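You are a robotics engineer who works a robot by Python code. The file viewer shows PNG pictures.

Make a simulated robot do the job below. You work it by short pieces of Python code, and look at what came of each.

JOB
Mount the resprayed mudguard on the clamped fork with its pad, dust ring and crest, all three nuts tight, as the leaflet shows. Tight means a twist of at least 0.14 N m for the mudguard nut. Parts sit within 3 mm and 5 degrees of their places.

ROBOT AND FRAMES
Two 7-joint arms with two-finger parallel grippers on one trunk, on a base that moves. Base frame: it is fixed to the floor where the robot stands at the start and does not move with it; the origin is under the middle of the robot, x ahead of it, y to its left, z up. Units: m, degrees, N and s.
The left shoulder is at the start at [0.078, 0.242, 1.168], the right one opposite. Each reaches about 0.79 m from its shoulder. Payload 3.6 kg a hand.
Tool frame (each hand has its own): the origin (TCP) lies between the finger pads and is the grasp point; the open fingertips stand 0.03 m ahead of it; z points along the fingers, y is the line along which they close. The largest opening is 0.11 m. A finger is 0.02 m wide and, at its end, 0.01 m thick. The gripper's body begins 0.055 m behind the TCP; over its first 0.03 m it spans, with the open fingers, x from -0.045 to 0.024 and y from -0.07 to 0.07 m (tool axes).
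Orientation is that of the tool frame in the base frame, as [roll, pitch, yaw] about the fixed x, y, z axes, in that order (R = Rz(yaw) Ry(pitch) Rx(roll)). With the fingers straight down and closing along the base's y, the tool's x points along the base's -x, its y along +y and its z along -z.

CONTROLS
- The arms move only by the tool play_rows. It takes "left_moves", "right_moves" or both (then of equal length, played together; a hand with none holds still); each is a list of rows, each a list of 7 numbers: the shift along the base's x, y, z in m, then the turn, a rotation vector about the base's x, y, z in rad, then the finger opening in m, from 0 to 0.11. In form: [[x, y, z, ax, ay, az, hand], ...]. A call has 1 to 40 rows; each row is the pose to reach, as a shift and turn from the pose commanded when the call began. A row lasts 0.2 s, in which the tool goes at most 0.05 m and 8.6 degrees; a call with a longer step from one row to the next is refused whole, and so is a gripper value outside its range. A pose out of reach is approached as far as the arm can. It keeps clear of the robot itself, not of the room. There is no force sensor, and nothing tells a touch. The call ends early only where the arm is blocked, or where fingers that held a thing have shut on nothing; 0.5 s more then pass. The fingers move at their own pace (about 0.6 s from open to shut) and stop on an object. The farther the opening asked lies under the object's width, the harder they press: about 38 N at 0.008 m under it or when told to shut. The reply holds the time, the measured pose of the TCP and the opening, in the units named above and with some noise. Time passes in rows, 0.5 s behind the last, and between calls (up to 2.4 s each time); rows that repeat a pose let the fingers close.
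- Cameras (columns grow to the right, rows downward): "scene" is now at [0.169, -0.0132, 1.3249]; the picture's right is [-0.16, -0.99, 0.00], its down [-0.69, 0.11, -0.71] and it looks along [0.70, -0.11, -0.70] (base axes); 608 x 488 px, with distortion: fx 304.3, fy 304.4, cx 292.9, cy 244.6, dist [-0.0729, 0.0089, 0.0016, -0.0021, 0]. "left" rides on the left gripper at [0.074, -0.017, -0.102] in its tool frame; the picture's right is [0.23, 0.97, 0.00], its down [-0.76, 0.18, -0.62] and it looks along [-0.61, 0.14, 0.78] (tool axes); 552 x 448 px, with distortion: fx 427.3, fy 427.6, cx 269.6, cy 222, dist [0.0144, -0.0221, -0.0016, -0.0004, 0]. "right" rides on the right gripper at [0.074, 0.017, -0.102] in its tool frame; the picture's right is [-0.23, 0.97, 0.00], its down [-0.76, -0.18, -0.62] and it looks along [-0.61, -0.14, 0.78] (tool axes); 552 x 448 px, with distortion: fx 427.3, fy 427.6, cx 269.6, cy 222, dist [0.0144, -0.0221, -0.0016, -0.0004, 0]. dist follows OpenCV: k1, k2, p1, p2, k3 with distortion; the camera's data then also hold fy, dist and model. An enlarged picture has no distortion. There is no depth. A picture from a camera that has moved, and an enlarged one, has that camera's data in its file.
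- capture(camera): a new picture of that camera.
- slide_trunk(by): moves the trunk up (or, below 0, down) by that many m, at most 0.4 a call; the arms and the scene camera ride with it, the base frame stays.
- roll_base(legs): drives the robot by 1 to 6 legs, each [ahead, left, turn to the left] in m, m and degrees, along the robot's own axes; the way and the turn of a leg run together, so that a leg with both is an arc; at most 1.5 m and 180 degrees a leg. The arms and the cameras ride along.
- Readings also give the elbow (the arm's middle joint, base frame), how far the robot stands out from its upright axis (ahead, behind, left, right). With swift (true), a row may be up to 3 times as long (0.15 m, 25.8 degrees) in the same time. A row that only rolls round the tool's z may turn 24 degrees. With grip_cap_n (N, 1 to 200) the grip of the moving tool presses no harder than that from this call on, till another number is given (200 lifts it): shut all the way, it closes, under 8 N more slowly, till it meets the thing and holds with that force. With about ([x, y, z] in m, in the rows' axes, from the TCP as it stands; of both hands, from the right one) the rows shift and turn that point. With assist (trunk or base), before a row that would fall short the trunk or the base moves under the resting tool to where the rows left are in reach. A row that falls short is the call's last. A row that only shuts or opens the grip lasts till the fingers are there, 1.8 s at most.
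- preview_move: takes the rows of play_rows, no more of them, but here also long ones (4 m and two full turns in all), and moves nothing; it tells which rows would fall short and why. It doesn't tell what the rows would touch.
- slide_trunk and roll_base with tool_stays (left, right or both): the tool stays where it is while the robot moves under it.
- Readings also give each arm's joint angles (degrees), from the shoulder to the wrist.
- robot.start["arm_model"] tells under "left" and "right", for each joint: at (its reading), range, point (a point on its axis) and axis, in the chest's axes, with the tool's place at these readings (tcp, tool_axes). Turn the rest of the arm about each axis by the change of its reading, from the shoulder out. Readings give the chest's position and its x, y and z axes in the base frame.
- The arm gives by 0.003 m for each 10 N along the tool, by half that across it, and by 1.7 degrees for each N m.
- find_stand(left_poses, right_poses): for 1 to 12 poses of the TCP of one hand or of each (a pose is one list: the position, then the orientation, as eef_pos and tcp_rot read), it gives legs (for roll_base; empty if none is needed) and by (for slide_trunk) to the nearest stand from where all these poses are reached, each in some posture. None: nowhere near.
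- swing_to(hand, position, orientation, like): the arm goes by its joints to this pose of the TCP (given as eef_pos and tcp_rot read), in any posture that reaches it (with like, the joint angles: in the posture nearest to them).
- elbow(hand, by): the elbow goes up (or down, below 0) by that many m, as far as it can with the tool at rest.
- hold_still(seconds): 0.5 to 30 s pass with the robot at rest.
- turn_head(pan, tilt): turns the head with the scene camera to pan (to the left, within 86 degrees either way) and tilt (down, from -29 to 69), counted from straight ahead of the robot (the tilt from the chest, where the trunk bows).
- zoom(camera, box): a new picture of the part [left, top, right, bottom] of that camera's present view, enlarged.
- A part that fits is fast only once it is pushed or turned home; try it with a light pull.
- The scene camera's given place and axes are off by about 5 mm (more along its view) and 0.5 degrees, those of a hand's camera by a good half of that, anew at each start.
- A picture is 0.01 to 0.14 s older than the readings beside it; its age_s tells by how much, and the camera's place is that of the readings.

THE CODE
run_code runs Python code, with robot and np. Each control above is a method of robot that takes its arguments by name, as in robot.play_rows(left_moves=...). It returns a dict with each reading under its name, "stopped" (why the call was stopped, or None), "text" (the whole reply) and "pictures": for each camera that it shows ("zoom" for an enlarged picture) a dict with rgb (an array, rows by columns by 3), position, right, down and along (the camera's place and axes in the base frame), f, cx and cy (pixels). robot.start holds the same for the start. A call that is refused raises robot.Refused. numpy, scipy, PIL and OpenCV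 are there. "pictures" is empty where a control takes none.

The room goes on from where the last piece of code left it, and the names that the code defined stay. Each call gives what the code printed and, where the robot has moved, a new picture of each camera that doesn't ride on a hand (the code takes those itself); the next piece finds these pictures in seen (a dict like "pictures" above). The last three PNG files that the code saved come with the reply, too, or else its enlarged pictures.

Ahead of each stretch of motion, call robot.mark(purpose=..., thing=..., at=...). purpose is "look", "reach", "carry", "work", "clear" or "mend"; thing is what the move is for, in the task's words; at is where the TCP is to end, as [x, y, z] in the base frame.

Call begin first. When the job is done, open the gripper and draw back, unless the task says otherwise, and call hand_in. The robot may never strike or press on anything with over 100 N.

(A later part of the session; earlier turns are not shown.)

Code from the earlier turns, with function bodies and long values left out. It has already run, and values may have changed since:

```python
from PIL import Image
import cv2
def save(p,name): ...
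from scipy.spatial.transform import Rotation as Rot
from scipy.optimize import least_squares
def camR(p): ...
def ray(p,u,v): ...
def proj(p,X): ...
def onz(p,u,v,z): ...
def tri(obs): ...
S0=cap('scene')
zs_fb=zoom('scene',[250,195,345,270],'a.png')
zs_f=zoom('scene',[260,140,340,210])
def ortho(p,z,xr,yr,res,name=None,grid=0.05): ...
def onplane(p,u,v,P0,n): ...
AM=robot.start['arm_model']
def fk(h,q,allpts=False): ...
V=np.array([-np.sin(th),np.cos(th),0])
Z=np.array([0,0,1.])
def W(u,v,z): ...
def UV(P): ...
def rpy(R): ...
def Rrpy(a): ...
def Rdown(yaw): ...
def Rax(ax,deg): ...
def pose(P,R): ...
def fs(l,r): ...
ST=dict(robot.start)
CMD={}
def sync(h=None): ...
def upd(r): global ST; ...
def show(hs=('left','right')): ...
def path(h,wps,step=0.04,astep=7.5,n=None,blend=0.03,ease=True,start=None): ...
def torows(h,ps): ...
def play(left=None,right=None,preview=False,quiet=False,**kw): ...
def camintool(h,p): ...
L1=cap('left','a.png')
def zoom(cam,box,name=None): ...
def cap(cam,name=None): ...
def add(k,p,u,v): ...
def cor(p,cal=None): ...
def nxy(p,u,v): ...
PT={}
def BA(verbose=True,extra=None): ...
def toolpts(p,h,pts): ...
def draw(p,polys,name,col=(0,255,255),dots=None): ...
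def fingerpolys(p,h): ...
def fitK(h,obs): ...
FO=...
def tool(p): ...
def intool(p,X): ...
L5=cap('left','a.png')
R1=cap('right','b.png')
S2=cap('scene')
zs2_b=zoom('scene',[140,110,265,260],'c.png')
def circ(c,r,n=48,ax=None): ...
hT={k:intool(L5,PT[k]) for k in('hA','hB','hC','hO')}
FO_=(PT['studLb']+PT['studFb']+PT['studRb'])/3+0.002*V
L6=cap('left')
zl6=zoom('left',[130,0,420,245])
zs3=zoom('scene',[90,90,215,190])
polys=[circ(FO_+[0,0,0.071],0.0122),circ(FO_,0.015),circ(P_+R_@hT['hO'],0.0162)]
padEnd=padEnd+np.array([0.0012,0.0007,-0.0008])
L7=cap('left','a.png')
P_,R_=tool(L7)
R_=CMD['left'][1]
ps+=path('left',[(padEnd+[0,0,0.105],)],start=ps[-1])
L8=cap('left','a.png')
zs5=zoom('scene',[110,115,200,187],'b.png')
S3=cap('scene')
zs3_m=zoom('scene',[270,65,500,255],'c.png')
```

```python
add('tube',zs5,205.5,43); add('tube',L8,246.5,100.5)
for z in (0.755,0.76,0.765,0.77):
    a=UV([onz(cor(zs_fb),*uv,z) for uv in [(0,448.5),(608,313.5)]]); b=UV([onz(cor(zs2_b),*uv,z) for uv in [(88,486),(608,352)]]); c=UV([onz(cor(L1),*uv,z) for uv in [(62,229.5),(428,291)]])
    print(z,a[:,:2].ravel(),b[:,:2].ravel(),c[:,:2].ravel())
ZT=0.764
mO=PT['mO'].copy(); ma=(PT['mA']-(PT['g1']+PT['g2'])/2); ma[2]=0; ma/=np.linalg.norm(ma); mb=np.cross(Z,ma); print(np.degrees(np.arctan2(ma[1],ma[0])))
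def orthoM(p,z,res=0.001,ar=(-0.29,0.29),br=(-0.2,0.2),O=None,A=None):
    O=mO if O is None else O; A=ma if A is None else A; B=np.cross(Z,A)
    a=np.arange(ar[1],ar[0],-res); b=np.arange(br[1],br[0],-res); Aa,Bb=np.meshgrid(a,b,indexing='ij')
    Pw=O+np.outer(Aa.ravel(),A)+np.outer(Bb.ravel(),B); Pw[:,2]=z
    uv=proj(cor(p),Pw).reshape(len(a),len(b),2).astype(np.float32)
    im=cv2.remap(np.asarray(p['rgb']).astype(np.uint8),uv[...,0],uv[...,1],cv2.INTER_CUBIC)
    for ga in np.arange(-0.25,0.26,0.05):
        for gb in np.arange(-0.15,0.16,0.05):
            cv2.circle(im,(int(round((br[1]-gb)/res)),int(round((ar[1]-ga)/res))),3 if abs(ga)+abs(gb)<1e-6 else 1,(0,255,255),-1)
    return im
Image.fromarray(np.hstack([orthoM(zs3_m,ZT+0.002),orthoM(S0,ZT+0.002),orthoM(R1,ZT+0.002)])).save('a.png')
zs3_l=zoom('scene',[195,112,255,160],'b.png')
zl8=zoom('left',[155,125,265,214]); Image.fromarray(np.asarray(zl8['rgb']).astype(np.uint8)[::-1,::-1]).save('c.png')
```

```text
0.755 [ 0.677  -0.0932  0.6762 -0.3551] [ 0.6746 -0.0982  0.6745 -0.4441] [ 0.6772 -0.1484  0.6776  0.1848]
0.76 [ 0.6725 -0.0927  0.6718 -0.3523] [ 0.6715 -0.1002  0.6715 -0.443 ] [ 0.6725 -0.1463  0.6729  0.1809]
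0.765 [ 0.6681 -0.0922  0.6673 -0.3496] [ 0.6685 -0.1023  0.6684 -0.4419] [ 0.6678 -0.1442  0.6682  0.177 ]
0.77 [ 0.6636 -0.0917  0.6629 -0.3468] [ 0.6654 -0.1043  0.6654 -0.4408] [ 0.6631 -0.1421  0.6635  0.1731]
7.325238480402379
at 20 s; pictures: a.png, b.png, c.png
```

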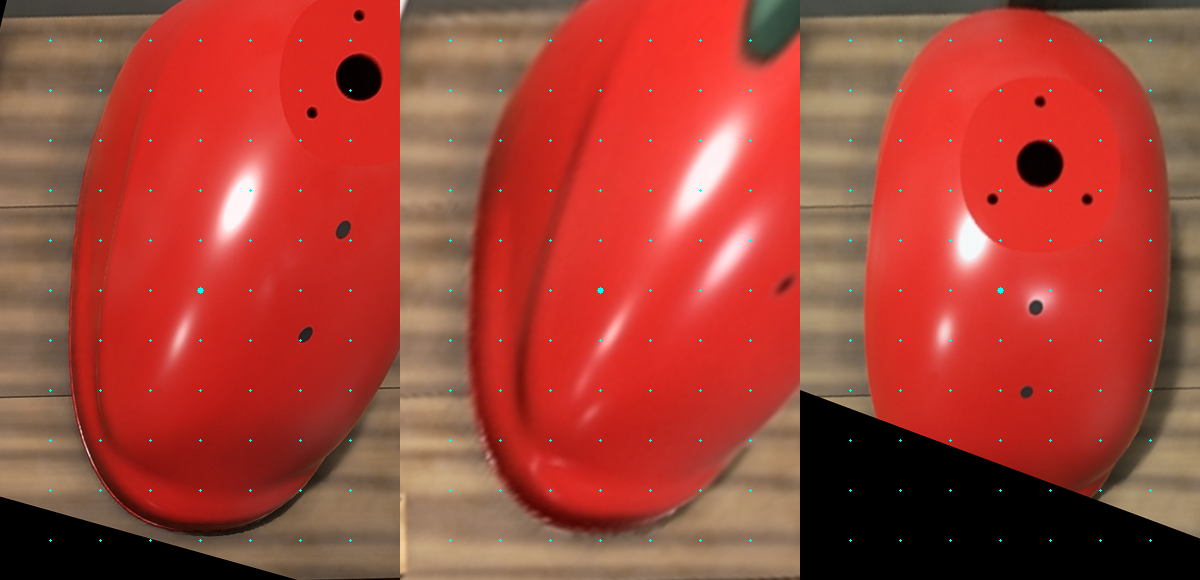

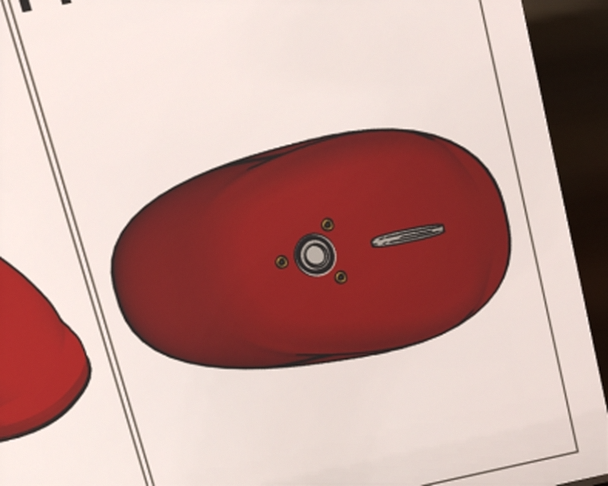

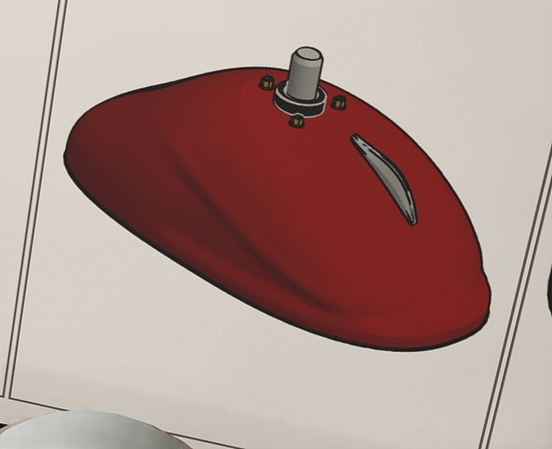

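```python
ZT=0.763
zs0_l=dict(zs_f); zs0_l.update(f=998.2,cx=432.1,cy=529.3)
TR=tri([(cor(zs0_l),536,34),(cor(S2),226,9)]); BR=tri([(cor(zs0_l),571,380),(cor(zs2_b),482,165)]); print(TR,BR)
TR=TR[0]; BR=BR[0]; BL=onz(cor(S2),76,200,BR[2]); print(UV(TR),UV(BR),UV(BL))
e1=(BR-BL)/np.linalg.norm(BR-BL); e2=TR-BR; e2-=e1*(e2@e1); e2/=np.linalg.norm(e2); nl=np.cross(e1,e2)
c0=onplane(cor(zs3_l),315,254,BR,nl)
res=0.0002; A_,B_=np.meshgrid(np.arange(-300,300)*res,np.arange(200,-200,-1)*res)
uv=proj(cor(zs3_l),c0+np.outer(A_.ravel(),e1)+np.outer(B_.ravel(),e2)).reshape(400,600,2).astype(np.float32)
im=cv2.remap(np.asarray(zs3_l['rgb']).astype(np.uint8),uv[...,0],uv[...,1],cv2.INTER_CUBIC,borderValue=(255,255,255)); Image.fromarray(im).save('a.png')
m=(im[...,1]<110).astype(np.uint8); cs=max(cv2.findContours(m,cv2.RETR_EXTERNAL,cv2.CHAIN_APPROX_NONE)[0],key=cv2.contourArea)[:,0]
print(cs.min(0),cs.max(0))
OUT=np.stack([-(cs[:,0]-300),cs[:,1]-200],1)*0.244/(cs[:,0].max()-300)
for a in np.arange(-0.24,0.27,0.02): 
    s=OUT[np.abs(OUT[:,0]-a)<0.001]
    if len(s): print(round(a,2),s[:,1].min().round(4),s[:,1].max().round(4))
def redmask(p):
    im=np.asarray(p['rgb']).astype(float); m=((im[...,0]>2.0*im[...,1])&(im[...,0]>2.0*im[...,2])&(im[...,0]>40)).astype(np.uint8)
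    m=cv2.morphologyEx(m,cv2.MORPH_CLOSE,np.ones((3,3),np.uint8))
    c=max(cv2.findContours(m,cv2.RETR_EXTERNAL,cv2.CHAIN_APPROX_NONE)[0],key=cv2.contourArea); o=np.zeros_like(m); cv2.drawContours(o,[c],-1,1,-1); return o
def carve(views,Pw):
    ok=np.ones(len(Pw),bool)
    for p in views:
        m=redmask(p); uv=np.round(proj(cor(p),Pw)).astype(int); ins=(uv[:,0]>=0)&(uv[:,1]>=0)&(uv[:,0]<m.shape[1])&(uv[:,1]<m.shape[0])
        v=np.ones(len(Pw),bool); v[ins]=m[uv[ins,1],uv[ins,0]]>0; ok&=v
    return ok
A_,H_=np.meshgrid(np.arange(-0.3,0.3,0.001),np.arange(0.2,0,-0.001))
Image.fromarray((carve([zs3_m,R1],mO*[1,1,0]+np.outer(A_.ravel(),ma)+np.outer(H_.ravel()+ZT,Z)).reshape(A_.shape)*255).astype(np.uint8)).save('b.png')
print(UV([onz(cor(S3),*uv,ZT) for uv in [(300,97),(500,65),(460,260),(0,398),(300,310),(505,350)]]))
```

```text
(array([ 1.0518, -0.2445,  1.0278]), [0.3, 0.3]) (array([ 0.9065, -0.2676,  0.7654]), [0.3, 0.3])
[ 1.0027 -0.4008  1.0278] [ 0.8556 -0.4016  0.7654] [0.8603 0.0185 0.7654]
[69 77] [525 323]
-0.24 -0.0434 0.0423
-0.22 -0.0792 0.0792
-0.2 -0.0965 0.0965
-0.18 -0.1084 0.1084
-0.16 -0.1182 0.1171
-0.14 -0.1236 0.1236
-0.12 -0.128 0.128
-0.1 -0.1312 0.1312
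-0.08 -0.1323 0.1323
-0.06 -0.1334 0.1334
-0.04 -0.1323 0.1334
-0.02 -0.1323 0.1334
-0.0 -0.1312 0.1323
0.02 -0.129 0.1312
0.04 -0.128 0.129
0.06 -0.1258 0.128
0.08 -0.1236 0.1258
0.1 -0.1204 0.1225
0.12 -0.116 0.1193
0.14 -0.1106 0.1139
0.16 -0.1052 0.1084
0.18 -0.0965 0.1009
0.2 -0.0868 0.09
0.22 -0.0727 0.077
0.24 -0.0466 0.0521
[[ 1.0489 -0.5731  0.763 ]
 [ 1.0496 -1.27    0.763 ]
 [ 0.4764 -0.7305  0.763 ]
 [ 0.4756  0.145   0.763 ]
 [ 0.4771 -0.3869  0.763 ]
 [ 0.2936 -0.7171  0.763 ]]
at 20 s; pictures: a.png, b.png
```

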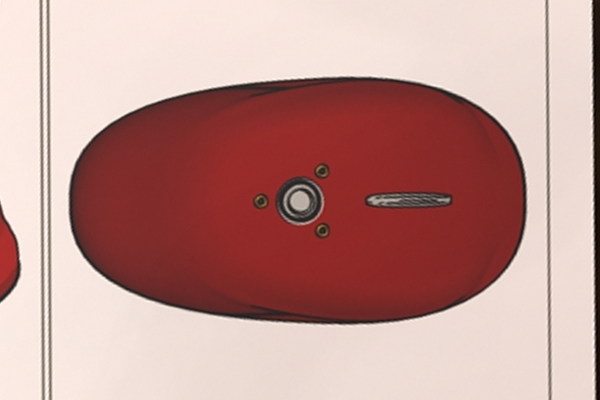

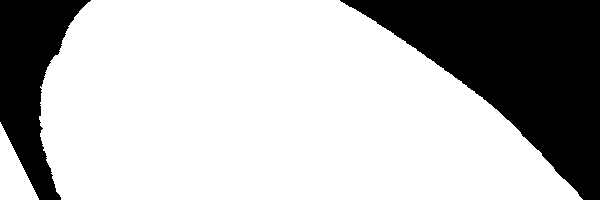

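```python
def chest(st=None):
    st=st or ST; return np.array(st['chest position']),np.array(st['chest axes']).T
def ik(h,P,R,q0,ch=None,wq=0.002):
    C,Rc=ch or chest(); Pl=Rc.T@(P-C); Rl=Rc.T@R; rg=np.array(AM[h]['range']); q0=np.clip(q0,rg[:,0]+.01,rg[:,1]-.01)
    def res(q):
        p,r=fk(h,q); return np.concatenate([(p-Pl)*1000,Rot.from_matrix(r@Rl.T).as_rotvec(degrees=True)*3,(q-q0)*wq])
    s=least_squares(res,q0,bounds=(rg[:,0],rg[:,1])); return s.x,np.linalg.norm(s.fun[:6])
def ikall(h,P,R,n=30,ch=None):
    rg=np.array(AM[h]['range']); out=[]; rs=np.random.RandomState(0)
    for i in range(n):
        q0=np.array([100,35,-100,80,0,0,0.]); q0[4:]=rs.uniform(rg[4:,0],rg[4:,1]); q,e=ik(h,P,R,q0,ch,wq=np.array([.05,.05,.05,.01,0,0,0]))
        if e<0.5 and not any(np.abs(q-o).max()<15 for o in out): out.append(q)
    return out
def dirv(deg): return np.array([np.cos(np.radians(deg)),np.sin(np.radians(deg)),0])
TILT=10
def endpose(h,O,ang,gap=0.0,hz=0.002,reach=None):
    """O: rim-level point under the hole; ang: world heading of tail. Hand at tail(left)/nose(right)."""
    out=dirv(ang) if h=='left' else -dirv(ang); yaw=np.degrees(np.arctan2(-out[1],-out[0]))
    R=Rax(np.cross(Z,out),TILT)@Rdown(yaw)
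    d=reach or (0.237 if h=='left' else 0.234)
    edge=O+out*(d+gap)+Z*(hz+0.02*np.sin(np.radians(TILT)))
    return edge-R@np.array([-0.01,0,0.03]),R
O1=W(0.665,-0.685,ZT); ang1=80; O2=FO_*[1,1,0]+[0,0,ZT+0.025]; ang2=98.8
for h in('left','right'):
    for O,a in((O1,ang1),(O1+0.29*Z,ang1),(O2+0.265*Z,ang2),(O2,ang2)):
        P,R=endpose(h,O,a); print(h,P,R[:,2],[q.round(0) for q in ikall(h,P,R,12)])
for y in(0,-90,-180,-270): print(y,[q.round(0) for q in ikall('right',mO+0.015*Z,Rdown(y),12)],[q.round(0) for q in ikall('right',O1+0.2*Z,Rdown(y+73),12)])
print(UV([onz(cor(S3),*uv,ZT) for uv in [(577,212),(608,196),(538,270),(551,298)]]))
```

```text
left [ 0.8047 -0.3283  0.7963] [-0.0302 -0.171  -0.9848] []
left [ 0.8047 -0.3283  1.0863] [-0.0302 -0.171  -0.9848] [array([ 113.,   -9.,  -94.,   40., -104.,  109.,   95.]), array([ 113.,   -9.,  -94.,   40.,  146., -109.,  -15.]), array([ 129.,  -19., -146.,   40., -164.,  -91.,  -39.]), array([ 93., -19., -32.,  40., 164., 148.,  65.])]
left [0.7019 0.1302 1.0863] [ 0.0266 -0.1716 -0.9848] [array([ 114.,   70.,  -89.,   97., -117.,  121.,   86.]), array([ 114.,   70.,  -89.,   97.,  146., -121.,  -11.])]
left [0.7019 0.1302 0.8213] [ 0.0266 -0.1716 -0.9848] [array([  92.,   66., -109.,   92., -104.,   68.,  103.]), array([  92.,   66., -109.,   92.,  114.,  -68.,  -40.]), array([ 28.,  30.,   3.,  92., 164., 143.,  45.])]
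right [ 0.7177 -0.8218  0.7963] [ 0.0302  0.171  -0.9848] [array([  85.,   62., -110.,   51.,  -82.,   73.,   60.]), array([  85.,   62., -110.,   51.,  138.,  -73.,  -79.])]
right [ 0.7177 -0.8218  1.0863] [ 0.0302  0.171  -0.9848] [array([ 114.,   70.,  -91.,   61., -129.,  131.,   47.]), array([ 114.,   70.,  -91.,   61.,  146., -131.,  -39.]), array([-27., 140., -13.,  61., -40.,  89.,  42.])]
right [ 0.7786 -0.365   1.0863] [-0.0266  0.1716 -0.9848] [array([ 113.,   26.,  -92.,   80., -106.,  108.,  101.]), array([ 113.,   26.,  -92.,   80.,  143., -108.,  -10.])]
right [ 0.7786 -0.365   0.8213] [-0.0266  0.1716 -0.9848] [array([  89.,   23., -105.,   75., -107.,   74.,  111.]), array([  89.,   23., -105.,   75.,  114.,  -74.,  -27.]), array([ 49.,   5., -28.,  75., 164., 132.,  63.])]
0 [array([ 101.,   31.,  -99.,   56.,  127., -101.,   57.]), array([  98.,   31.,  -92.,   56., -123.,  105.,  172.]), array([ 75.,  20., -33.,  56., 164., 144., 138.])] [array([ 103.,   53.,  -99.,   92., -119.,  102.,  114.]), array([ 103.,   53.,  -99.,   92.,  124., -102.,   -3.]), array([ 61.,  39., -32.,  92., 164., 164.,  63.])]
-90 [array([ 101.,   31.,  -99.,   56., -115.,  101.,  -96.]), array([ 101.,   31.,  -99.,   56.,  127., -101.,  147.])] [array([ 103.,   53.,  -99.,   92.,  124., -102.,   87.]), array([ 103.,   53.,  -99.,   92., -119.,  102., -156.]), array([ 61.,  39., -32.,  92., 164., 164., 153.])]
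-180 [array([ 101.,   31.,  -99.,   56., -115.,  101.,   -6.]), array([ 75.,  20., -33.,  56., 164., 144., -42.]), array([ 101.,   31.,  -99.,   56.,  127., -101., -123.])] [array([ 103.,   53.,  -99.,   92., -119.,  102.,  -66.]), array([ 115.,   51., -116.,   92.,  127.,  -91.,  172.])]
-270 [array([ 101.,   31.,  -99.,   56., -115.,  101.,   84.]), array([ 101.,   31.,  -99.,   56.,  127., -101.,  -33.]), array([ 75.,  20., -33.,  56., 164., 144.,  48.])] [array([ 103.,   53.,  -99.,   92., -119.,  102.,   24.]), array([ 103.,   53.,  -99.,   92.,  124., -102.,  -93.])]
[[ 0.4975 -1.0827  0.763 ]
 [ 0.5118 -1.2075  0.763 ]
 [ 0.4053 -0.8828  0.763 ]
 [ 0.3461 -0.8702  0.763 ]]
at 20 s; pictures: none, as the robot has not moved
```

```python
C0,Rc0=chest(robot.start)
def chestat(x,y,hd,dz=0): Rz=Rax(Z,hd); return np.array([x,y,dz])+Rz@C0,Rz@Rc0
qL=np.array([100,30,-100,80,120,-80,-20.]); qR=np.array([100,40,-100,80,-110,90,80.]); wq=np.array([.02,.02,.05,0,0,0,0])
for O1u,O1v,ang1 in((0.665,-0.675,85),(0.68,-0.68,98.8)):
  O1=W(O1u,O1v,ZT)
  for b in [(0.27,-0.31,0),(0.28,-0.30,-8),(0.29,-0.31,-12),(0.30,-0.30,-5)]:
    ch=chestat(*b); s=''
    for h,q0 in(('left',qL),('right',qR)):
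        for O,a in((O1,ang1),(O1+0.29*Z,ang1),(O2+0.265*Z,ang2),(O2,ang2)):
            q,e=ik(h,*endpose(h,O,a),q0,ch,wq); s+=f' [{q[1]:.0f} {q[3]:.0f} {q[4]:.0f}{" X" if e>0.5 else ""}]'
    print(ang1,b,UV([b[0],b[1],0])[:2].round(2),s)
print('wall post',tri([(cor(S3),346,78),(cor(S0),386,150)]))
```

```text
85 (0.27, -0.31, 0) [ 0.22 -0.35]  [9 71 105] [12 79 143] [80 100 148] [76 95 113] [68 71 -95] [74 79 -122] [22 87 -97] [20 82 -116]
85 (0.28, -0.3, -8) [ 0.23 -0.34]  [21 84 101] [24 92 141] [95 108 153] [90 103 110] [56 63 -97] [62 72 -116] [12 80 -95] [10 75 -115]
85 (0.29, -0.31, -12) [ 0.24 -0.35]  [29 93 97] [32 100 140] [103 110 159] [98 105 111] [51 64 -99] [56 72 -114] [6 76 -94] [4 71 -115]
85 (0.3, -0.3, -5) [ 0.25 -0.34]  [18 85 99] [20 93 141] [93 110 153] [88 106 108] [65 72 -97] [71 81 -119] [19 90 -95] [17 85 -118]
98.8 (0.27, -0.31, 0) [ 0.22 -0.35]  [13 85 96] [15 93 139] [80 100 148] [76 95 113] [48 37 -91] [56 51 -122] [22 87 -97] [20 82 -116]
98.8 (0.28, -0.3, -8) [ 0.23 -0.34]  [23 96 91] [25 103 137] [95 108 153] [90 103 110] [27 11 -93 X] [40 36 -119] [12 80 -95] [10 75 -115]
98.8 (0.29, -0.31, -12) [ 0.24 -0.35]  [30 104 88] [33 111 136] [103 110 159] [98 105 111] [22 11 -94 X] [35 36 -117] [6 76 -94] [4 71 -115]
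98.8 (0.3, -0.3, -5) [ 0.25 -0.34]  [19 97 91] [22 104 137] [93 110 153] [88 106 108] [46 41 -94] [53 53 -120] [19 90 -95] [17 85 -118]
wall post (array([ 1.2109, -0.5621,  0.7558]), [2.8, 2.8])
at 20 s; pictures: none, as the robot has not moved
```

```python
robot.mark(purpose='reach',thing='mudguard',at=list(mO+0.015*Z))
r=upd(robot.roll_base(legs=[[0.045,-0.05,0]])); sync(); print(r['stopped'],ST['robot x, y, heading'],ST['stands out'],ST['chest position'])
ps=path('right',[(mO+0.10*Z,Rdown(-95),0.01),(mO+0.044*Z,Rdown(-110),0.0)],astep=8.2)
pv=play(right=ps,preview=True)
if r['stopped'] is None and 'every row' in pv['text']:
    r=play(right=ps)
R2=cap('right','a.png'); S4=cap('scene')
uv=proj(cor(S4),mO)[0]; zs4_m=zoom('scene',[uv[0]-45,uv[1]-45,uv[0]+45,uv[1]+27],'b.png')
print(tool(R2)[0],intool(R2,mO)*1000)
draw(cor(R2),[circ(mO,0.0158)],'a.png',dots=[PT[k] for k in('mA','mB','mC')]);
```

```text
None [0.2754, -0.3104, 0.1] [0.566, 0.32, 0.45, 0.531] [0.3342, -0.3111, 1.1703]
every row is in reach
t 25.4 stopped None
right [0.8626, -0.5416, 0.9866] [179.9, 0.2, 70.0] w 0.0 q [105.9, 34.9, -99.4, 76.3, -116.1, 103.8, -61.9] err mm [-0.5 -0.6  0.3] deg [-0.22 -0.03  0.  ]
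[ 0.8635 -0.5415  0.9882] [ 0.4296 -0.5893 45.9047]
at 25 s; pictures: scene, b.png, a.png
```

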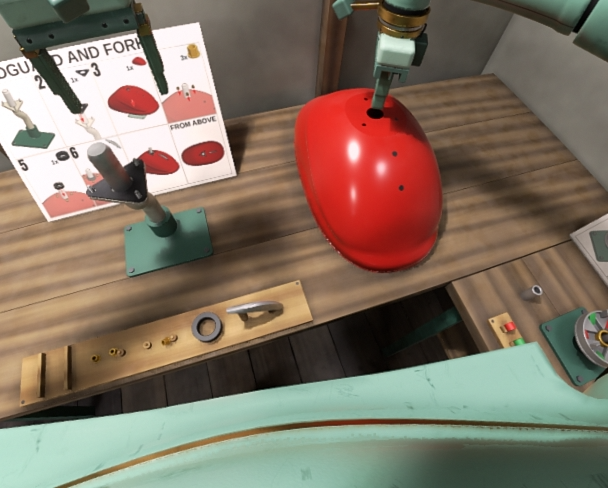

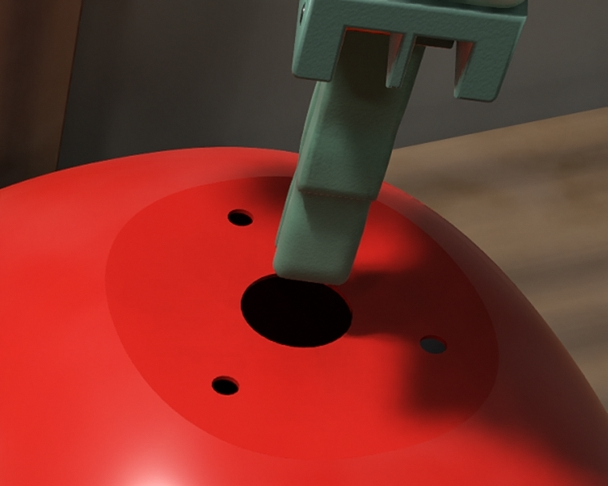

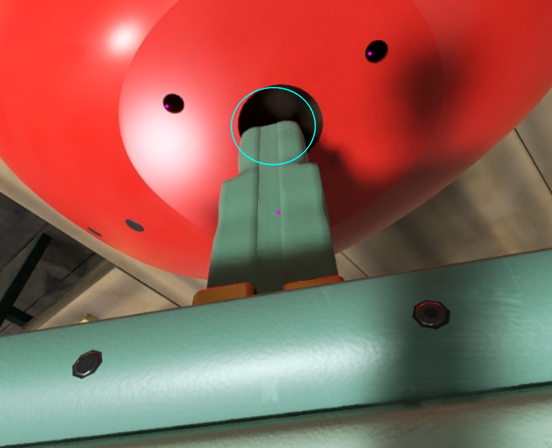

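```python
for k,uv in dict(mA=(376.3,51.3),mC=(173.3,103.3),g1=(134.5,225.3),g2=(94.5,231.5)).items(): add(k,R2,*uv)
for k,uv in dict(mA=(240,217),mB=(433,344.3),mC=(225.3,385),mO=(296.5,310)).items(): add(k,zs4_m,*uv)
BA()
for h in FO: fitK(h,FO[h])
mO=PT['mO'].copy(); mO2=(PT['mA']*24+(PT['mB']+PT['mC'])*21)/66
print(tool(R2)[0],intool(R2,mO)*1000,intool(R2,mO2)*1000)
zr2_m=zoom('right',[160,30,400,225])
P_,R_=tool(R2); box=P_+np.array([[.01,.01,.03],[-.01,.01,.03],[-.01,-.01,.03],[.01,-.01,.03],[.01,.01,.03]])@R_.T
draw(cor(zr2_m),[circ(mO2,0.0158),box],'a.png',dots=[PT[k] for k in('mA','mB','mC')]); draw(cor(zs4_m),[circ(mO2,0.0158),box],'b.png');
```

```text
scene [-0.29  0.47 -0.44] [-1.1 -5.  -5.9] sd [0.05 0.03 0.03] [0.4 0.6 0.4]
left [0.06 0.24 0.05] [-1.   2.3 -1. ] sd [0.03 0.02 0.05] [0.5 0.7 0.6]
right [-0.6   0.15  0.13] [-1.8  2.5 -0.7] sd [0.07 0.07 0.05] [0.4 0.5 0.6]
boltNL [ 0.6971 -0.0519  0.7738] sd [0.6 0.4 0.9] res [0.2 0.1 0.2 0.7 0.6]
boltFL [ 0.794  -0.0371  0.7744] sd [0.9 0.5 0.9] res [0.4 0.5 0.2 0.2]
boltNR [ 0.7187 -0.198   0.7746] sd [0.9 0.5 1.2] res [0.4 0.1 0.2]
boltFR [ 0.8163 -0.1834  0.774 ] sd [1.1 0.5 1.2] res [0.1 0.2 0.2]
screwL [0.4832 0.1134 0.7725] sd [0.6 0.5 0.9] res [0.1 0.3 0.2 0.5 0.2 0.3]
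screwR [ 0.6231 -0.3637  0.7748] sd [0.9 0.7 1.4] res [0. 0.]
peg1 [ 0.5416 -0.0491  0.7842] sd [0.6 0.4 0.7] res [0.4 0.5 0.4 0.2 0.2 0.2]
peg2 [ 0.5483 -0.0937  0.7843] sd [0.7 0.5 1. ] res [0.6 0.4 0.3]
peg3 [ 0.555  -0.138   0.7848] sd [0.6 0.4 0.9] res [0.1 0.1 0.2]
nut1 [ 0.5378 -0.0057  0.7827] sd [0.6 0.4 0.7] res [0.  0.1 0.2 0.4 0.6 0.  0.2 0.6]
nut2 [ 0.5444 -0.0363  0.7834] sd [0.6 0.4 0.7] res [0.3 0.5 0.2 0.2 0.3 0.2]
nut3 [ 0.5471 -0.1232  0.7856] sd [0.6 0.4 0.9] res [0.1 0.  0.1]
padA [0.5194 0.1017 0.7866] sd [0.7 0.5 1.1] res [0.1 0.2 0.  0.1 0.1]
padB [0.5616 0.041  0.7859] sd [1.2 0.4 1.8] res [0.1 0.1 0.2 0.3 0.1]
padC [0.497  0.0313 0.7882] sd [0.7 0.4 1.2] res [0.2 0.4 0.2 0.2 0.2]
padO [0.5249 0.0597 0.7876] sd [0.9 0.4 1.5] res [0.1 0.8 0.  0.2 0.4]
ring [ 0.5636 -0.1972  0.7897] sd [0.6 0.4 1. ] res [0.1 0.2 0.2]
studR [ 0.7131 -0.1483  0.9768] sd [0.8 0.4 0.9] res [0.6 0.1 0.3]
studRb [ 0.7137 -0.1479  0.9628] sd [0.6 0.4 0.7] res [0.3 0.1 0.1 0.1]
studLb [ 0.7347 -0.0782  0.9631] sd [0.6 0.4 0.8] res [0.3 0.3 0.1 0.3]
studL [ 0.735  -0.0782  0.9768] sd [0.9 0.5 0.9] res [0.2 0.4]
studF [ 0.7781 -0.1381  0.9752] sd [0.9 0.4 1. ] res [0.2 0.1]
studFb [ 0.7767 -0.1386  0.9627] sd [0.9 0.5 1. ] res [0.3 0.2]
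hA [ 0.7069 -0.1053  1.0785] sd [0.7 0.6 0.8] res [0.2 0.1]
hB [ 0.7481 -0.1655  1.0795] sd [0.9 0.4 0.8] res [0.2 0.1]
hC [ 0.6852 -0.1755  1.0788] sd [0.6 0.4 0.7] res [0.2 0.2]
hO [ 0.7122 -0.1473  1.0793] sd [0.7 0.5 0.8] res [0.3 0.2]
tube [ 0.7398 -0.1207  1.036 ] sd [0.6 0.5 0.7] res [1.3 0.3 0.8]
mA [ 0.906  -0.5367  0.9426] sd [0.4 0.3 1. ] res [0.2 0.1 0.1 0.1]
mB [ 0.8444 -0.5766  0.9429] sd [0.6 0.4 1. ] res [0.2 0.1 0.3 0.1]
mC [ 0.8367 -0.5135  0.9426] sd [0.3 0.3 0.9] res [0.1 0.1 0.3 0.1 0.1]
mO [ 0.864  -0.5419  0.9427] sd [0.6 0.4 1. ] res [0.1 0.1 0.1 0.1]
g1 [ 0.774  -0.5537  0.9297] sd [0.3 0.2 0.8] res [0.1 0.1 0. ]
g2 [ 0.7249 -0.56    0.897 ] sd [0.3 0.2 0.9] res [0.1 0.3 0.8 0.2]
left K [ 0.0724 -0.0178 -0.1012  0.0095  0.0009] from readings [ 0.0712 -0.0178 -0.104 ] [-0.6  0.3  0.4  1.4 -0.1 -0.4  0.3 -1.5  0.5  0.6  0.   1.4]
right K [ 0.0733  0.0147 -0.1014  0.0098  0.001 ] from readings [ 0.0732  0.0142 -0.1043] [ 0.  -0.2  0.  -1.   0.3  0.2 -0.3  0.9  0.6  0.1  0.2  1.5]
[ 0.8621 -0.5418  0.9888] [ 0.5885  1.7696 46.1139] [ 0.6167  2.0812 46.1169]
at 25 s; pictures: a.png, b.png
```

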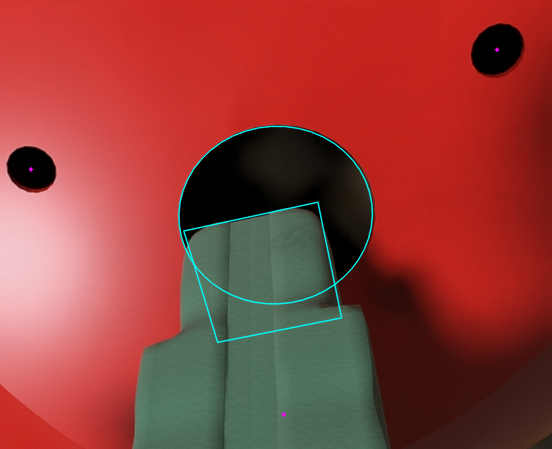

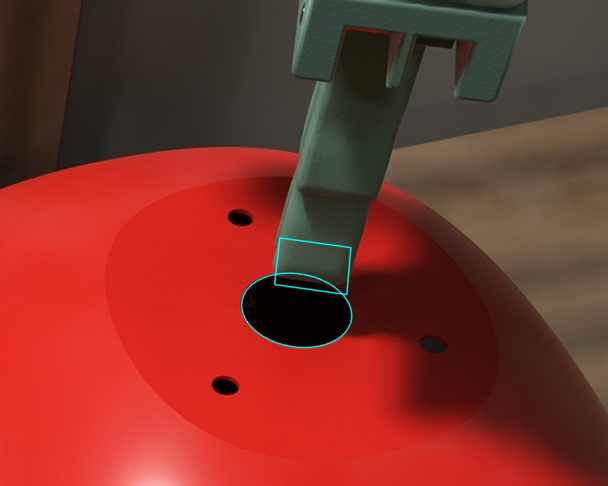

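```python
P0,R0_,_=CMD['right']; Pa=P0+R0_@np.array([0.0006,0.0019,0.008]); Pb=Pa-0.023*Z
robot.mark(purpose='reach',thing='mudguard',at=list(Pb))
ps=[[Pa,R0_,0.0],[Pa-0.012*Z,R0_,0.0],[Pa-0.02*Z,R0_,0.0],[Pb,R0_,0.0],[Pb,R0_,0.022]]
r=play(right=ps)
R3=cap('right','a.png'); print(tool(R3)[0])
robot.mark(purpose='carry',thing='mudguard',at=list(W(0.665,-0.675,Pb[2])))
r=play(right=path('right',[(Pb+0.012*Z,)],n=3))
R4=cap('right','b.png'); print(tool(R4)[0]); zs=zoom('scene',[260,70,500,280],'c.png')
```

```text
t 31.3 stopped None
right [0.8647, -0.5419, 0.9572] [179.9, 0.2, 70.0] w 0.0061 q [102.4, 34.4, -99.4, 75.2, -116.7, 100.4, -60.7] err mm [-0.4 -0.8  1.9] deg [-0.22 -0.03  0.  ]
[ 0.8641 -0.542   0.9582]
t 32.4 stopped None
right [0.8645, -0.5429, 0.9623] [-179.9, 0.2, 70.0] w 0.0061 q [103.4, 34.5, -99.4, 75.5, -116.5, 101.3, -60.9] err mm [-0.6 -1.8 -5. ] deg [-0.15  0.16 -0.  ]
[ 0.8652 -0.543   0.9649]
at 33 s; pictures: scene, a.png, b.png, c.png
```

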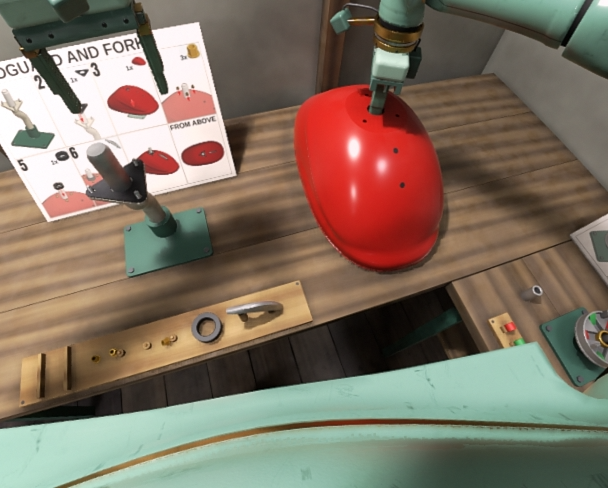

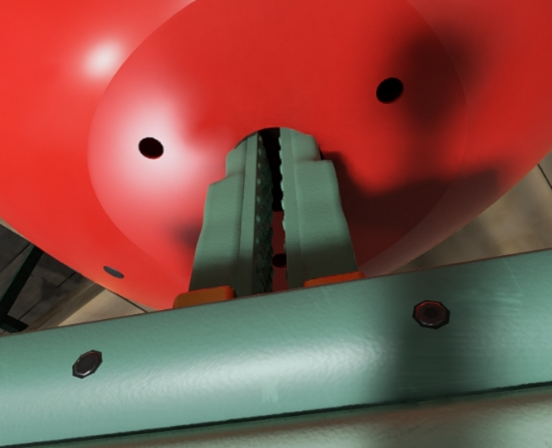

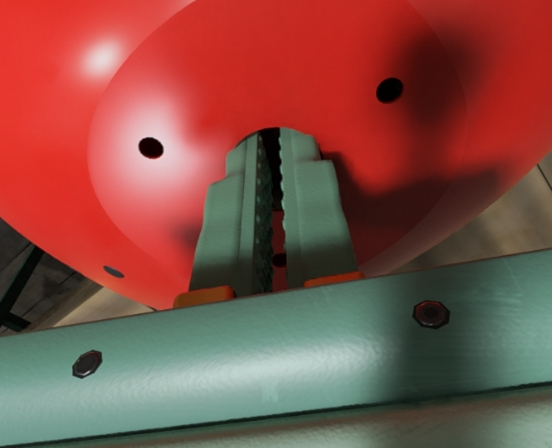

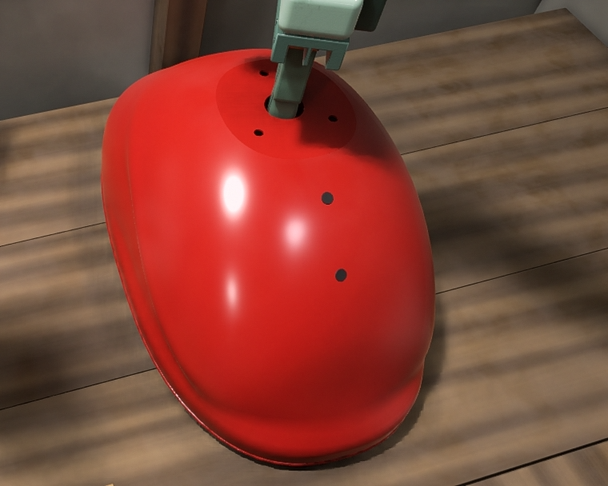

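```python
P0,R0_,_=CMD['right']; O1=W(0.668,-0.680,ZT); ang1=87
Pd=O1*[1,1,0]+[0,0,Pb[2]]; Rd=Rax(Z,ang1-7.3)@R0_
robot.mark(purpose='carry',thing='mudguard',at=list(Pd))
ps=path('right',[(Pd+0.014*Z,Rd)],astep=5.5)
for i,p_ in enumerate(ps): p_[0]=p_[0]+Z*0.004*min(1,(i+1)/2,(len(ps)-1-i)/3)
ps+=path('right',[(Pd+0.001*Z,)],n=3,start=ps[-1])
pv=play(right=ps,preview=True)
if 'every row' in pv['text']: r=play(right=ps)
R5=cap('right','a.png'); print(tool(R5)[0]); S5=cap('scene'); zs5_m=zoom('scene',[250,90,550,330],'b.png')
```

```text
every row is in reach
t 37.2 stopped None
right [0.7621, -0.5711, 0.9558] [-179.7, 0.4, 149.8] w 0.0069 q [110.1, 51.3, -108.0, 105.9, -115.2, 94.8, -125.0] err mm [-1.1  0.  -0.5] deg [-0.46 -0.19  0.1 ]
[ 0.763  -0.5709  0.9584]
at 38 s; pictures: scene, a.png, b.png
```

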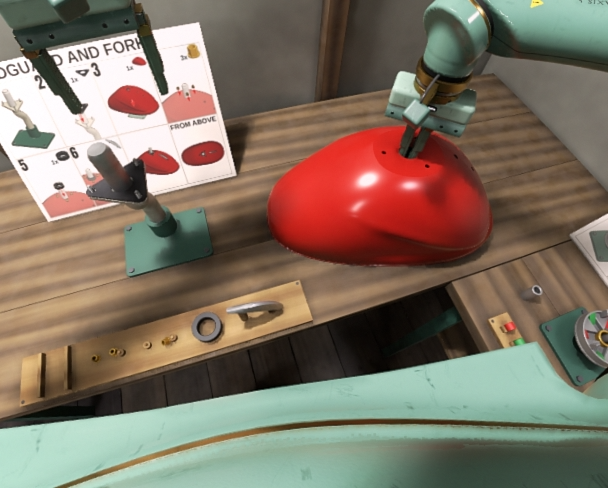

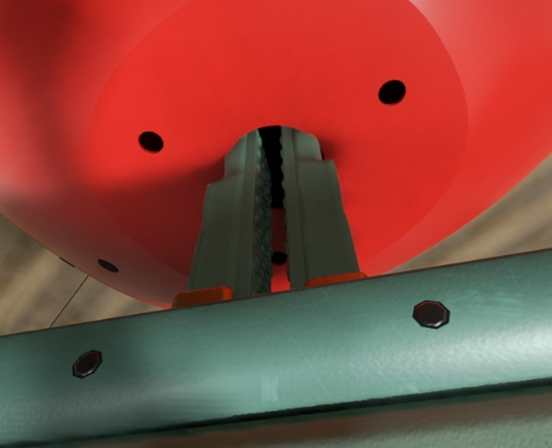

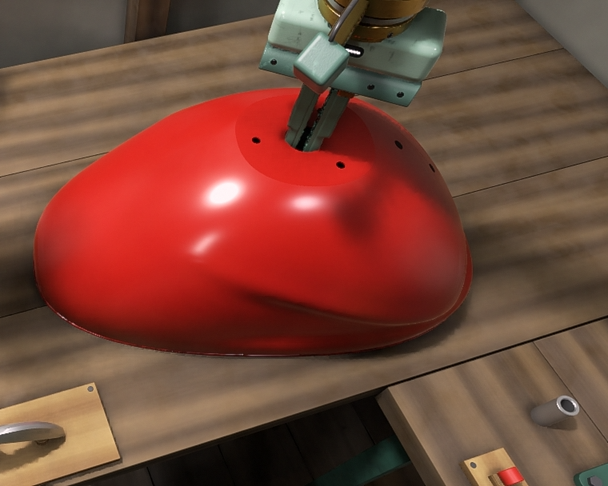

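```python
P0,R0_,_=CMD['right']
PL,RL=endpose('left',O1,ang1,gap=0.013,hz=0.03); PR,RR=endpose('right',O1,ang1,gap=0.016,hz=0.03)
robot.mark(purpose='clear',thing='mudguard',at=list(P0+0.04*Z))
ps=[[P0,R0_,0.0]]; ps+=path('right',[(P0+0.04*Z,)],n=2,start=ps[-1])
r=play(right=ps,quiet=True)
R6=cap('right'); 
d=dirv(ang1); b0=O1*[1,1,0]
pr=path('right',[(b0-0.14*d+1.0*Z,Rdown(-150),0.06),(b0-0.265*d+0.955*Z,Rdown(-232),0.11),(PR,RR,0.11)],astep=8.3)
pl=path('left',[(np.array([PL[0],PL[1]-0.005,1.06]),Rdown(ang1-180),0.11),(PL,RL,0.11)],n=len(pr),step=0.02)
print(len(pr)); pv=play(left=pl,right=pr,preview=True)
robot.mark(purpose='reach',thing='mudguard',at=list(endpose('right',O1,ang1)[0]))
if 'every row' in pv['text']: r=play(left=pl,right=pr)
L9=cap('left','a.png'); R7=cap('right','b.png'); S6=cap('scene'); zs6_m=zoom('scene',[365,115,485,205],'c.png')
```

```text
32
every row is in reach
time: 45.4
left_eef_pos: [0.7814, -0.3071, 0.8835]
left_tcp_rot: [178.9, 7.8, 87.1]
left_width: 0.1076
left_joint angles: [79.8, 13.5, -80.4, 83.7, 104.9, -102.5, 7.0]
left_elbow: [0.6458, -0.0224, 1.0685]
right_eef_pos: [0.7476, -0.837, 0.8969]
right_tcp_rot: [-179.3, 4.3, -69.5]
right_width: 0.1103
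right_joint angles: [90.8, 73.8, -93.9, 78.1, -113.4, 93.5, 45.0]
right_elbow: [0.4663, -0.8458, 1.1457]
left joints allow a turn about the tool's z of: [180.0, -170.0]
right joints allow a turn about the tool's z of: [130.0, -220.0]
trunk travel left (down, up): [-0.285, 0.479]
robot x, y, heading: [0.275, -0.3102, 0.1]
stands out: [0.576, 0.321, 0.352, 0.635]
chest position: [0.3327, -0.3114, 1.1696]
chest axes: [[0.9868, 0.0019, -0.1619], [-0.0018, 1.0, 0.0007], [0.1619, -0.0004, 0.9868]]
head pan, tilt: [-8.9, 61.9]
stopped in row 30 (left hand): the arm was blocked; the commanded pose is now the measured one
t 45.4 stopped stopped in row 30 (left hand): the arm was blocked; the commanded pose is now the measured one
left [0.7814, -0.3071, 0.8835] [178.9, 7.8, 87.1] w 0.1076 q [79.8, 13.5, -80.4, 83.7, 104.9, -102.5, 7.0] err mm [ 4.4 -0.7 59.2] deg [ 2.14 -1.2   0.27]
right [0.7476, -0.837, 0.8969] [-179.3, 4.3, -69.5] w 0.1103 q [90.8, 73.8, -93.9, 78.1, -113.4, 93.5, 45.0] err mm [-1.7 -1.2 72.6] deg [-5.57 -1.56 23.39]
at 45 s; pictures: scene, a.png, b.png, c.png
```

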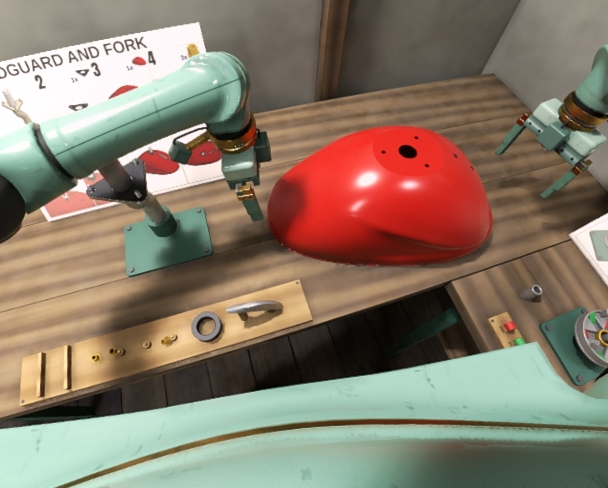

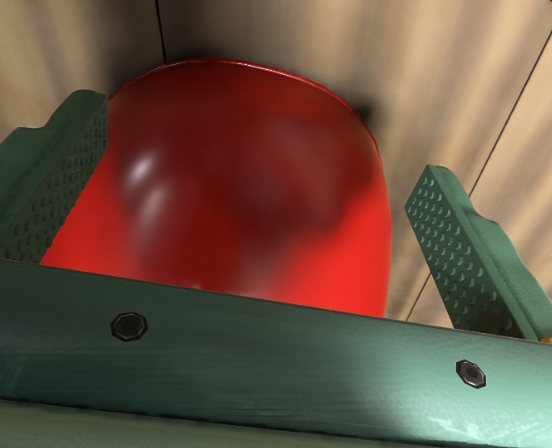

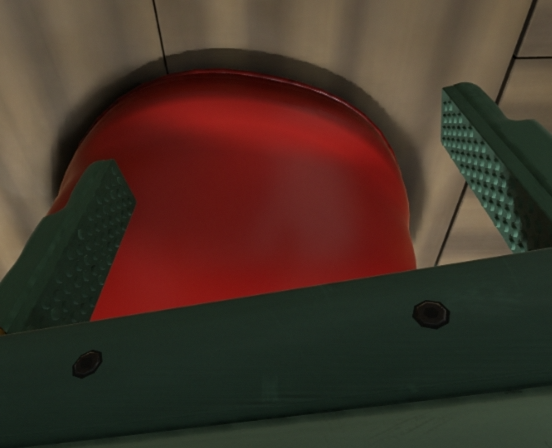

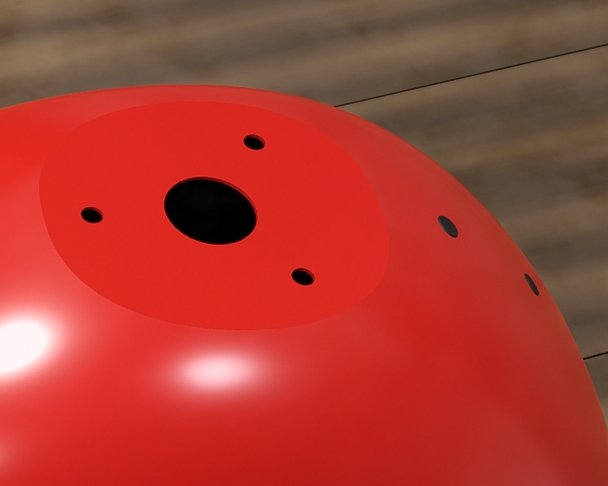

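```python
sync(); CMD['left'][2]=CMD['right'][2]=0.11
FO_=(PT['studLb']+PT['studFb']+PT['studRb'])/3+0.002*V
def armpts(h,q,ch=None):
    C,Rc=ch or chest(); P,R,pts=fk(h,q,True); return C+pts@Rc.T
def tubeclear(h,q,ch=None):
    pts=armpts(h,q,ch); T=FO_+np.outer(np.linspace(0,0.073,8),Z); out=[]
    for i in (3,4,5):
        S=pts[i]+np.outer(np.linspace(0,1,25),pts[i+1]-pts[i]); out.append(np.linalg.norm(S[:,None]-T[None],axis=2).min())
    return min(out)
q=np.array(ST['left_joint angles']); print(armpts('left',q), tubeclear('left',q))
PLf,RLf=endpose('left',O1,ang1)
for q3 in (-70,-80,-90,-100,-110,-120,-130):
    s=''
    for P,R in ((CMD['left'][0],CMD['left'][1]),(PL+0.02*Z,RL),(PLf,RLf)):
        q0=q.copy(); q0[2]=q3; qq,e=ik('left',P,R,q0,wq=np.array([0,0,1,0,0,0,0])); s+=f' | {qq.round(0)} elb {armpts("left",qq)[3].round(3)} cl {tubeclear("left",qq):.3f}'
    print(s)
zs=zoom('scene',[50,90,250,250],'a.png')
```

```text
[[ 0.3516 -0.1376  1.1668]
 [ 0.3514 -0.0696  1.1668]
 [ 0.4371 -0.0475  1.1365]
 [ 0.6452 -0.0241  1.068 ]
 [ 0.7053 -0.0996  1.0623]
 [ 0.7784 -0.2811  1.071 ]
 [ 0.779  -0.2886  1.0165]] 0.03816347125126558
 | [  73.   12.  -70.   84.  102. -113.    9.] elb [ 0.634 -0.033  1.036] cl 0.036 | [  68.   12.  -70.   82.   97. -107.    3.] elb [ 0.622 -0.031  1.014] cl 0.039 | [  63.    8.  -70.   75.   89. -101.   -3.] elb [ 0.61  -0.051  0.991] cl 0.054
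 | [  80.   13.  -80.   84.  105. -103.    7.] elb [ 0.645 -0.025  1.067] cl 0.038 | [ 75.  14. -80.  82. 100. -97.   2.] elb [ 0.635 -0.022  1.043] cl 0.030 | [ 70.  10. -80.  75.  94. -93.  -3.] elb [ 0.625 -0.043  1.017] cl 0.043
 | [ 87.  14. -90.  84. 108. -93.   5.] elb [ 0.654 -0.022  1.1  ] cl 0.052 | [ 82.  14. -90.  82. 104. -88.   0.] elb [ 0.646 -0.02   1.073] cl 0.027 | [ 76.  11. -90.  75.  98. -84.  -4.] elb [ 0.638 -0.04   1.044] cl 0.035
 | [  94.   13. -100.   84.  112.  -84.    2.] elb [ 0.66  -0.025  1.132] cl 0.071 | [  89.   14. -100.   82.  108.  -79.   -2.] elb [ 0.655 -0.022  1.104] cl 0.038 | [  82.   10. -100.   75.  103.  -76.   -5.] elb [ 0.649 -0.043  1.072] cl 0.029
 | [ 101.   12. -110.   84.  117.  -74.   -2.] elb [ 0.663 -0.033  1.165] cl 0.090 | [  95.   12. -110.   82.  113.  -70.   -5.] elb [ 0.661 -0.031  1.136] cl 0.055 | [  89.    8. -110.   75.  108.  -68.   -8.] elb [ 0.657 -0.051  1.1  ] cl 0.032
 | [ 108.    8. -120.   84.  123.  -65.   -7.] elb [ 0.662 -0.048  1.198] cl 0.109 | [ 102.    9. -120.   82.  119.  -61.  -10.] elb [ 0.664 -0.045  1.167] cl 0.074 | [  95.    6. -120.   75.  115.  -59.  -11.] elb [ 0.662 -0.064  1.128] cl 0.048
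 | [ 114.    4. -130.   84.  131.  -55.  -14.] elb [ 0.659 -0.069  1.228] cl 0.127 | [ 108.    5. -130.   82.  127.  -52.  -16.] elb [ 0.663 -0.065  1.196] cl 0.093 | [ 101.    2. -130.   75.  123.  -50.  -16.] elb [ 0.664 -0.083  1.155] cl 0.068
at 45 s; pictures: a.png
```

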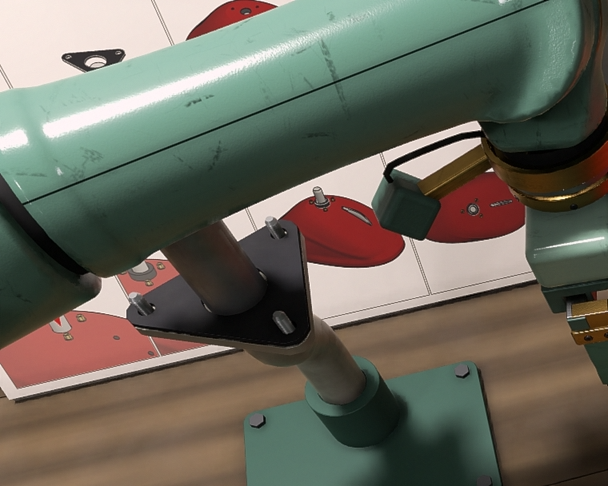

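```python
qa=np.array([80,10,-95,70,100,-85,-4.])
for b in [(0.275,-0.31,0,0.1),(0.275,-0.36,0,0),(0.275,-0.38,0,0),(0.25,-0.36,0,0),(0.27,-0.35,8,0),(0.28,-0.36,10,0),(0.28,-0.36,15,0),(0.27,-0.33,12,0),(0.26,-0.37,8,0),(0.28,-0.36,5,0.08),(0.3,-0.36,10,0.1)]:
    ch=chestat(*b); s=''
    for q3 in (-70,-90,-110):
        q0=qa.copy(); q0[2]=q3; c=[]
        for dz in (0,0.05,0.1):
            qq,e=ik('left',PLf+dz*Z+0.01*d,RLf,q0,ch,wq=np.array([0,0,1,0,0,0,0])); c.append(tubeclear('left',qq,ch))
            if dz==0: q1=qq
        s+=f' [{q1[1]:.0f} {q1[3]:.0f} cl {min(c):.3f}]'
    for h,q0,O,a in(('right',qR,O1,ang1),('left',qL,O2,ang2),('right',qR,O2,ang2)):
        qq,e=ik(h,*endpose(h,O,a),q0,ch,wq); s+=f' {h}[{qq[1]:.0f} {qq[3]:.0f}{" X" if e>0.5 else ""}]'
    print(b,UV([b[0],b[1],0])[:2].round(2),s)
```

```text
(0.275, -0.31, 0, 0.1) [ 0.22 -0.35]  [4 57 cl 0.060] [5 57 cl 0.054] [4 57 cl 0.055] right[54 46] left[67 82] right[16 69]
(0.275, -0.36, 0, 0) [ 0.22 -0.4 ]  [18 82 cl 0.042] [20 82 cl 0.035] [18 82 cl 0.032] right[67 77] left[78 88] right[13 78]
(0.275, -0.38, 0, 0) [ 0.21 -0.42]  [21 84 cl 0.045] [23 84 cl 0.038] [21 84 cl 0.035] right[66 81] left[78 84] right[9 75]
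(0.25, -0.36, 0, 0) [ 0.19 -0.39]  [15 74 cl 0.055] [17 74 cl 0.047] [15 74 cl 0.046] right[62 70] left[74 82] right[10 70]
(0.27, -0.35, 8, 0) [ 0.21 -0.39]  [3 67 cl 0.061] [5 67 cl 0.052] [3 67 cl 0.052] right[79 80] left[63 82] right[26 89]
(0.28, -0.36, 10, 0) [ 0.22 -0.4 ]  [3 69 cl 0.061] [5 69 cl 0.052] [3 69 cl 0.052] right[84 86] left[62 80] right[29 92]
(0.28, -0.36, 15, 0) [ 0.22 -0.4 ]  [-5 60 cl 0.074] [-3 60 cl 0.065] [-5 60 cl 0.066] right[91 88] left[53 75] right[36 98]
(0.27, -0.33, 12, 0) [ 0.22 -0.37]  [-7 57 cl 0.070] [-5 57 cl 0.061] [-7 57 cl 0.063] right[85 79] left[56 81] right[36 95]
(0.26, -0.37, 8, 0) [ 0.2  -0.41]  [5 66 cl 0.068] [7 66 cl 0.060] [5 66 cl 0.060] right[77 81] left[62 75] right[22 83]
(0.28, -0.36, 5, 0.08) [ 0.22 -0.4 ]  [6 63 cl 0.069] [8 63 cl 0.060] [6 63 cl 0.059] right[67 70] left[63 74] right[17 75]
(0.3, -0.36, 10, 0.1) [ 0.24 -0.4 ]  [-0 57 cl 0.077] [1 57 cl 0.066] [-0 57 cl 0.065] right[74 74] left[56 71] right[25 84]
at 45 s; pictures: none, as the robot has not moved
```

```python
robot.mark(purpose='mend',thing='mudguard',at=list(CMD['left'][0]+0.06*Z))
r=upd(robot.slide_trunk(by=0.06)); sync(); print(r['text'])
print(tubeclear('left',np.array(ST['left_joint angles'])))
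```

```text
time: 46.7
left_eef_pos: [0.7832, -0.3071, 0.9408]
left_tcp_rot: [179.4, 7.7, 87.1]
left_width: 0.1076
left_joint angles: [78.4, 11.8, -81.8, 77.8, 105.9, -100.2, 2.4]
left_elbow: [0.6313, -0.0305, 1.137]
right_eef_pos: [0.7494, -0.8364, 0.9566]
right_tcp_rot: [-179.2, 4.6, -69.5]
right_width: 0.1103
right_joint angles: [73.8, 69.5, -73.5, 72.6, -122.7, 101.0, 40.2]
right_elbow: [0.4651, -0.8346, 1.184]
trunk travel left (down, up): [-0.345, 0.419]
robot x, y, heading: [0.2752, -0.3102, 0.1]
stands out: [0.577, 0.32, 0.344, 0.635]
chest position: [0.3159, -0.3112, 1.2295]
chest axes: [[0.9937, 0.0016, -0.1119], [-0.0016, 1.0, 0.0004], [0.1119, -0.0002, 0.9937]]
head pan, tilt: [-8.9, 61.9]
0.0974824570352786
at 47 s; pictures: scene
```

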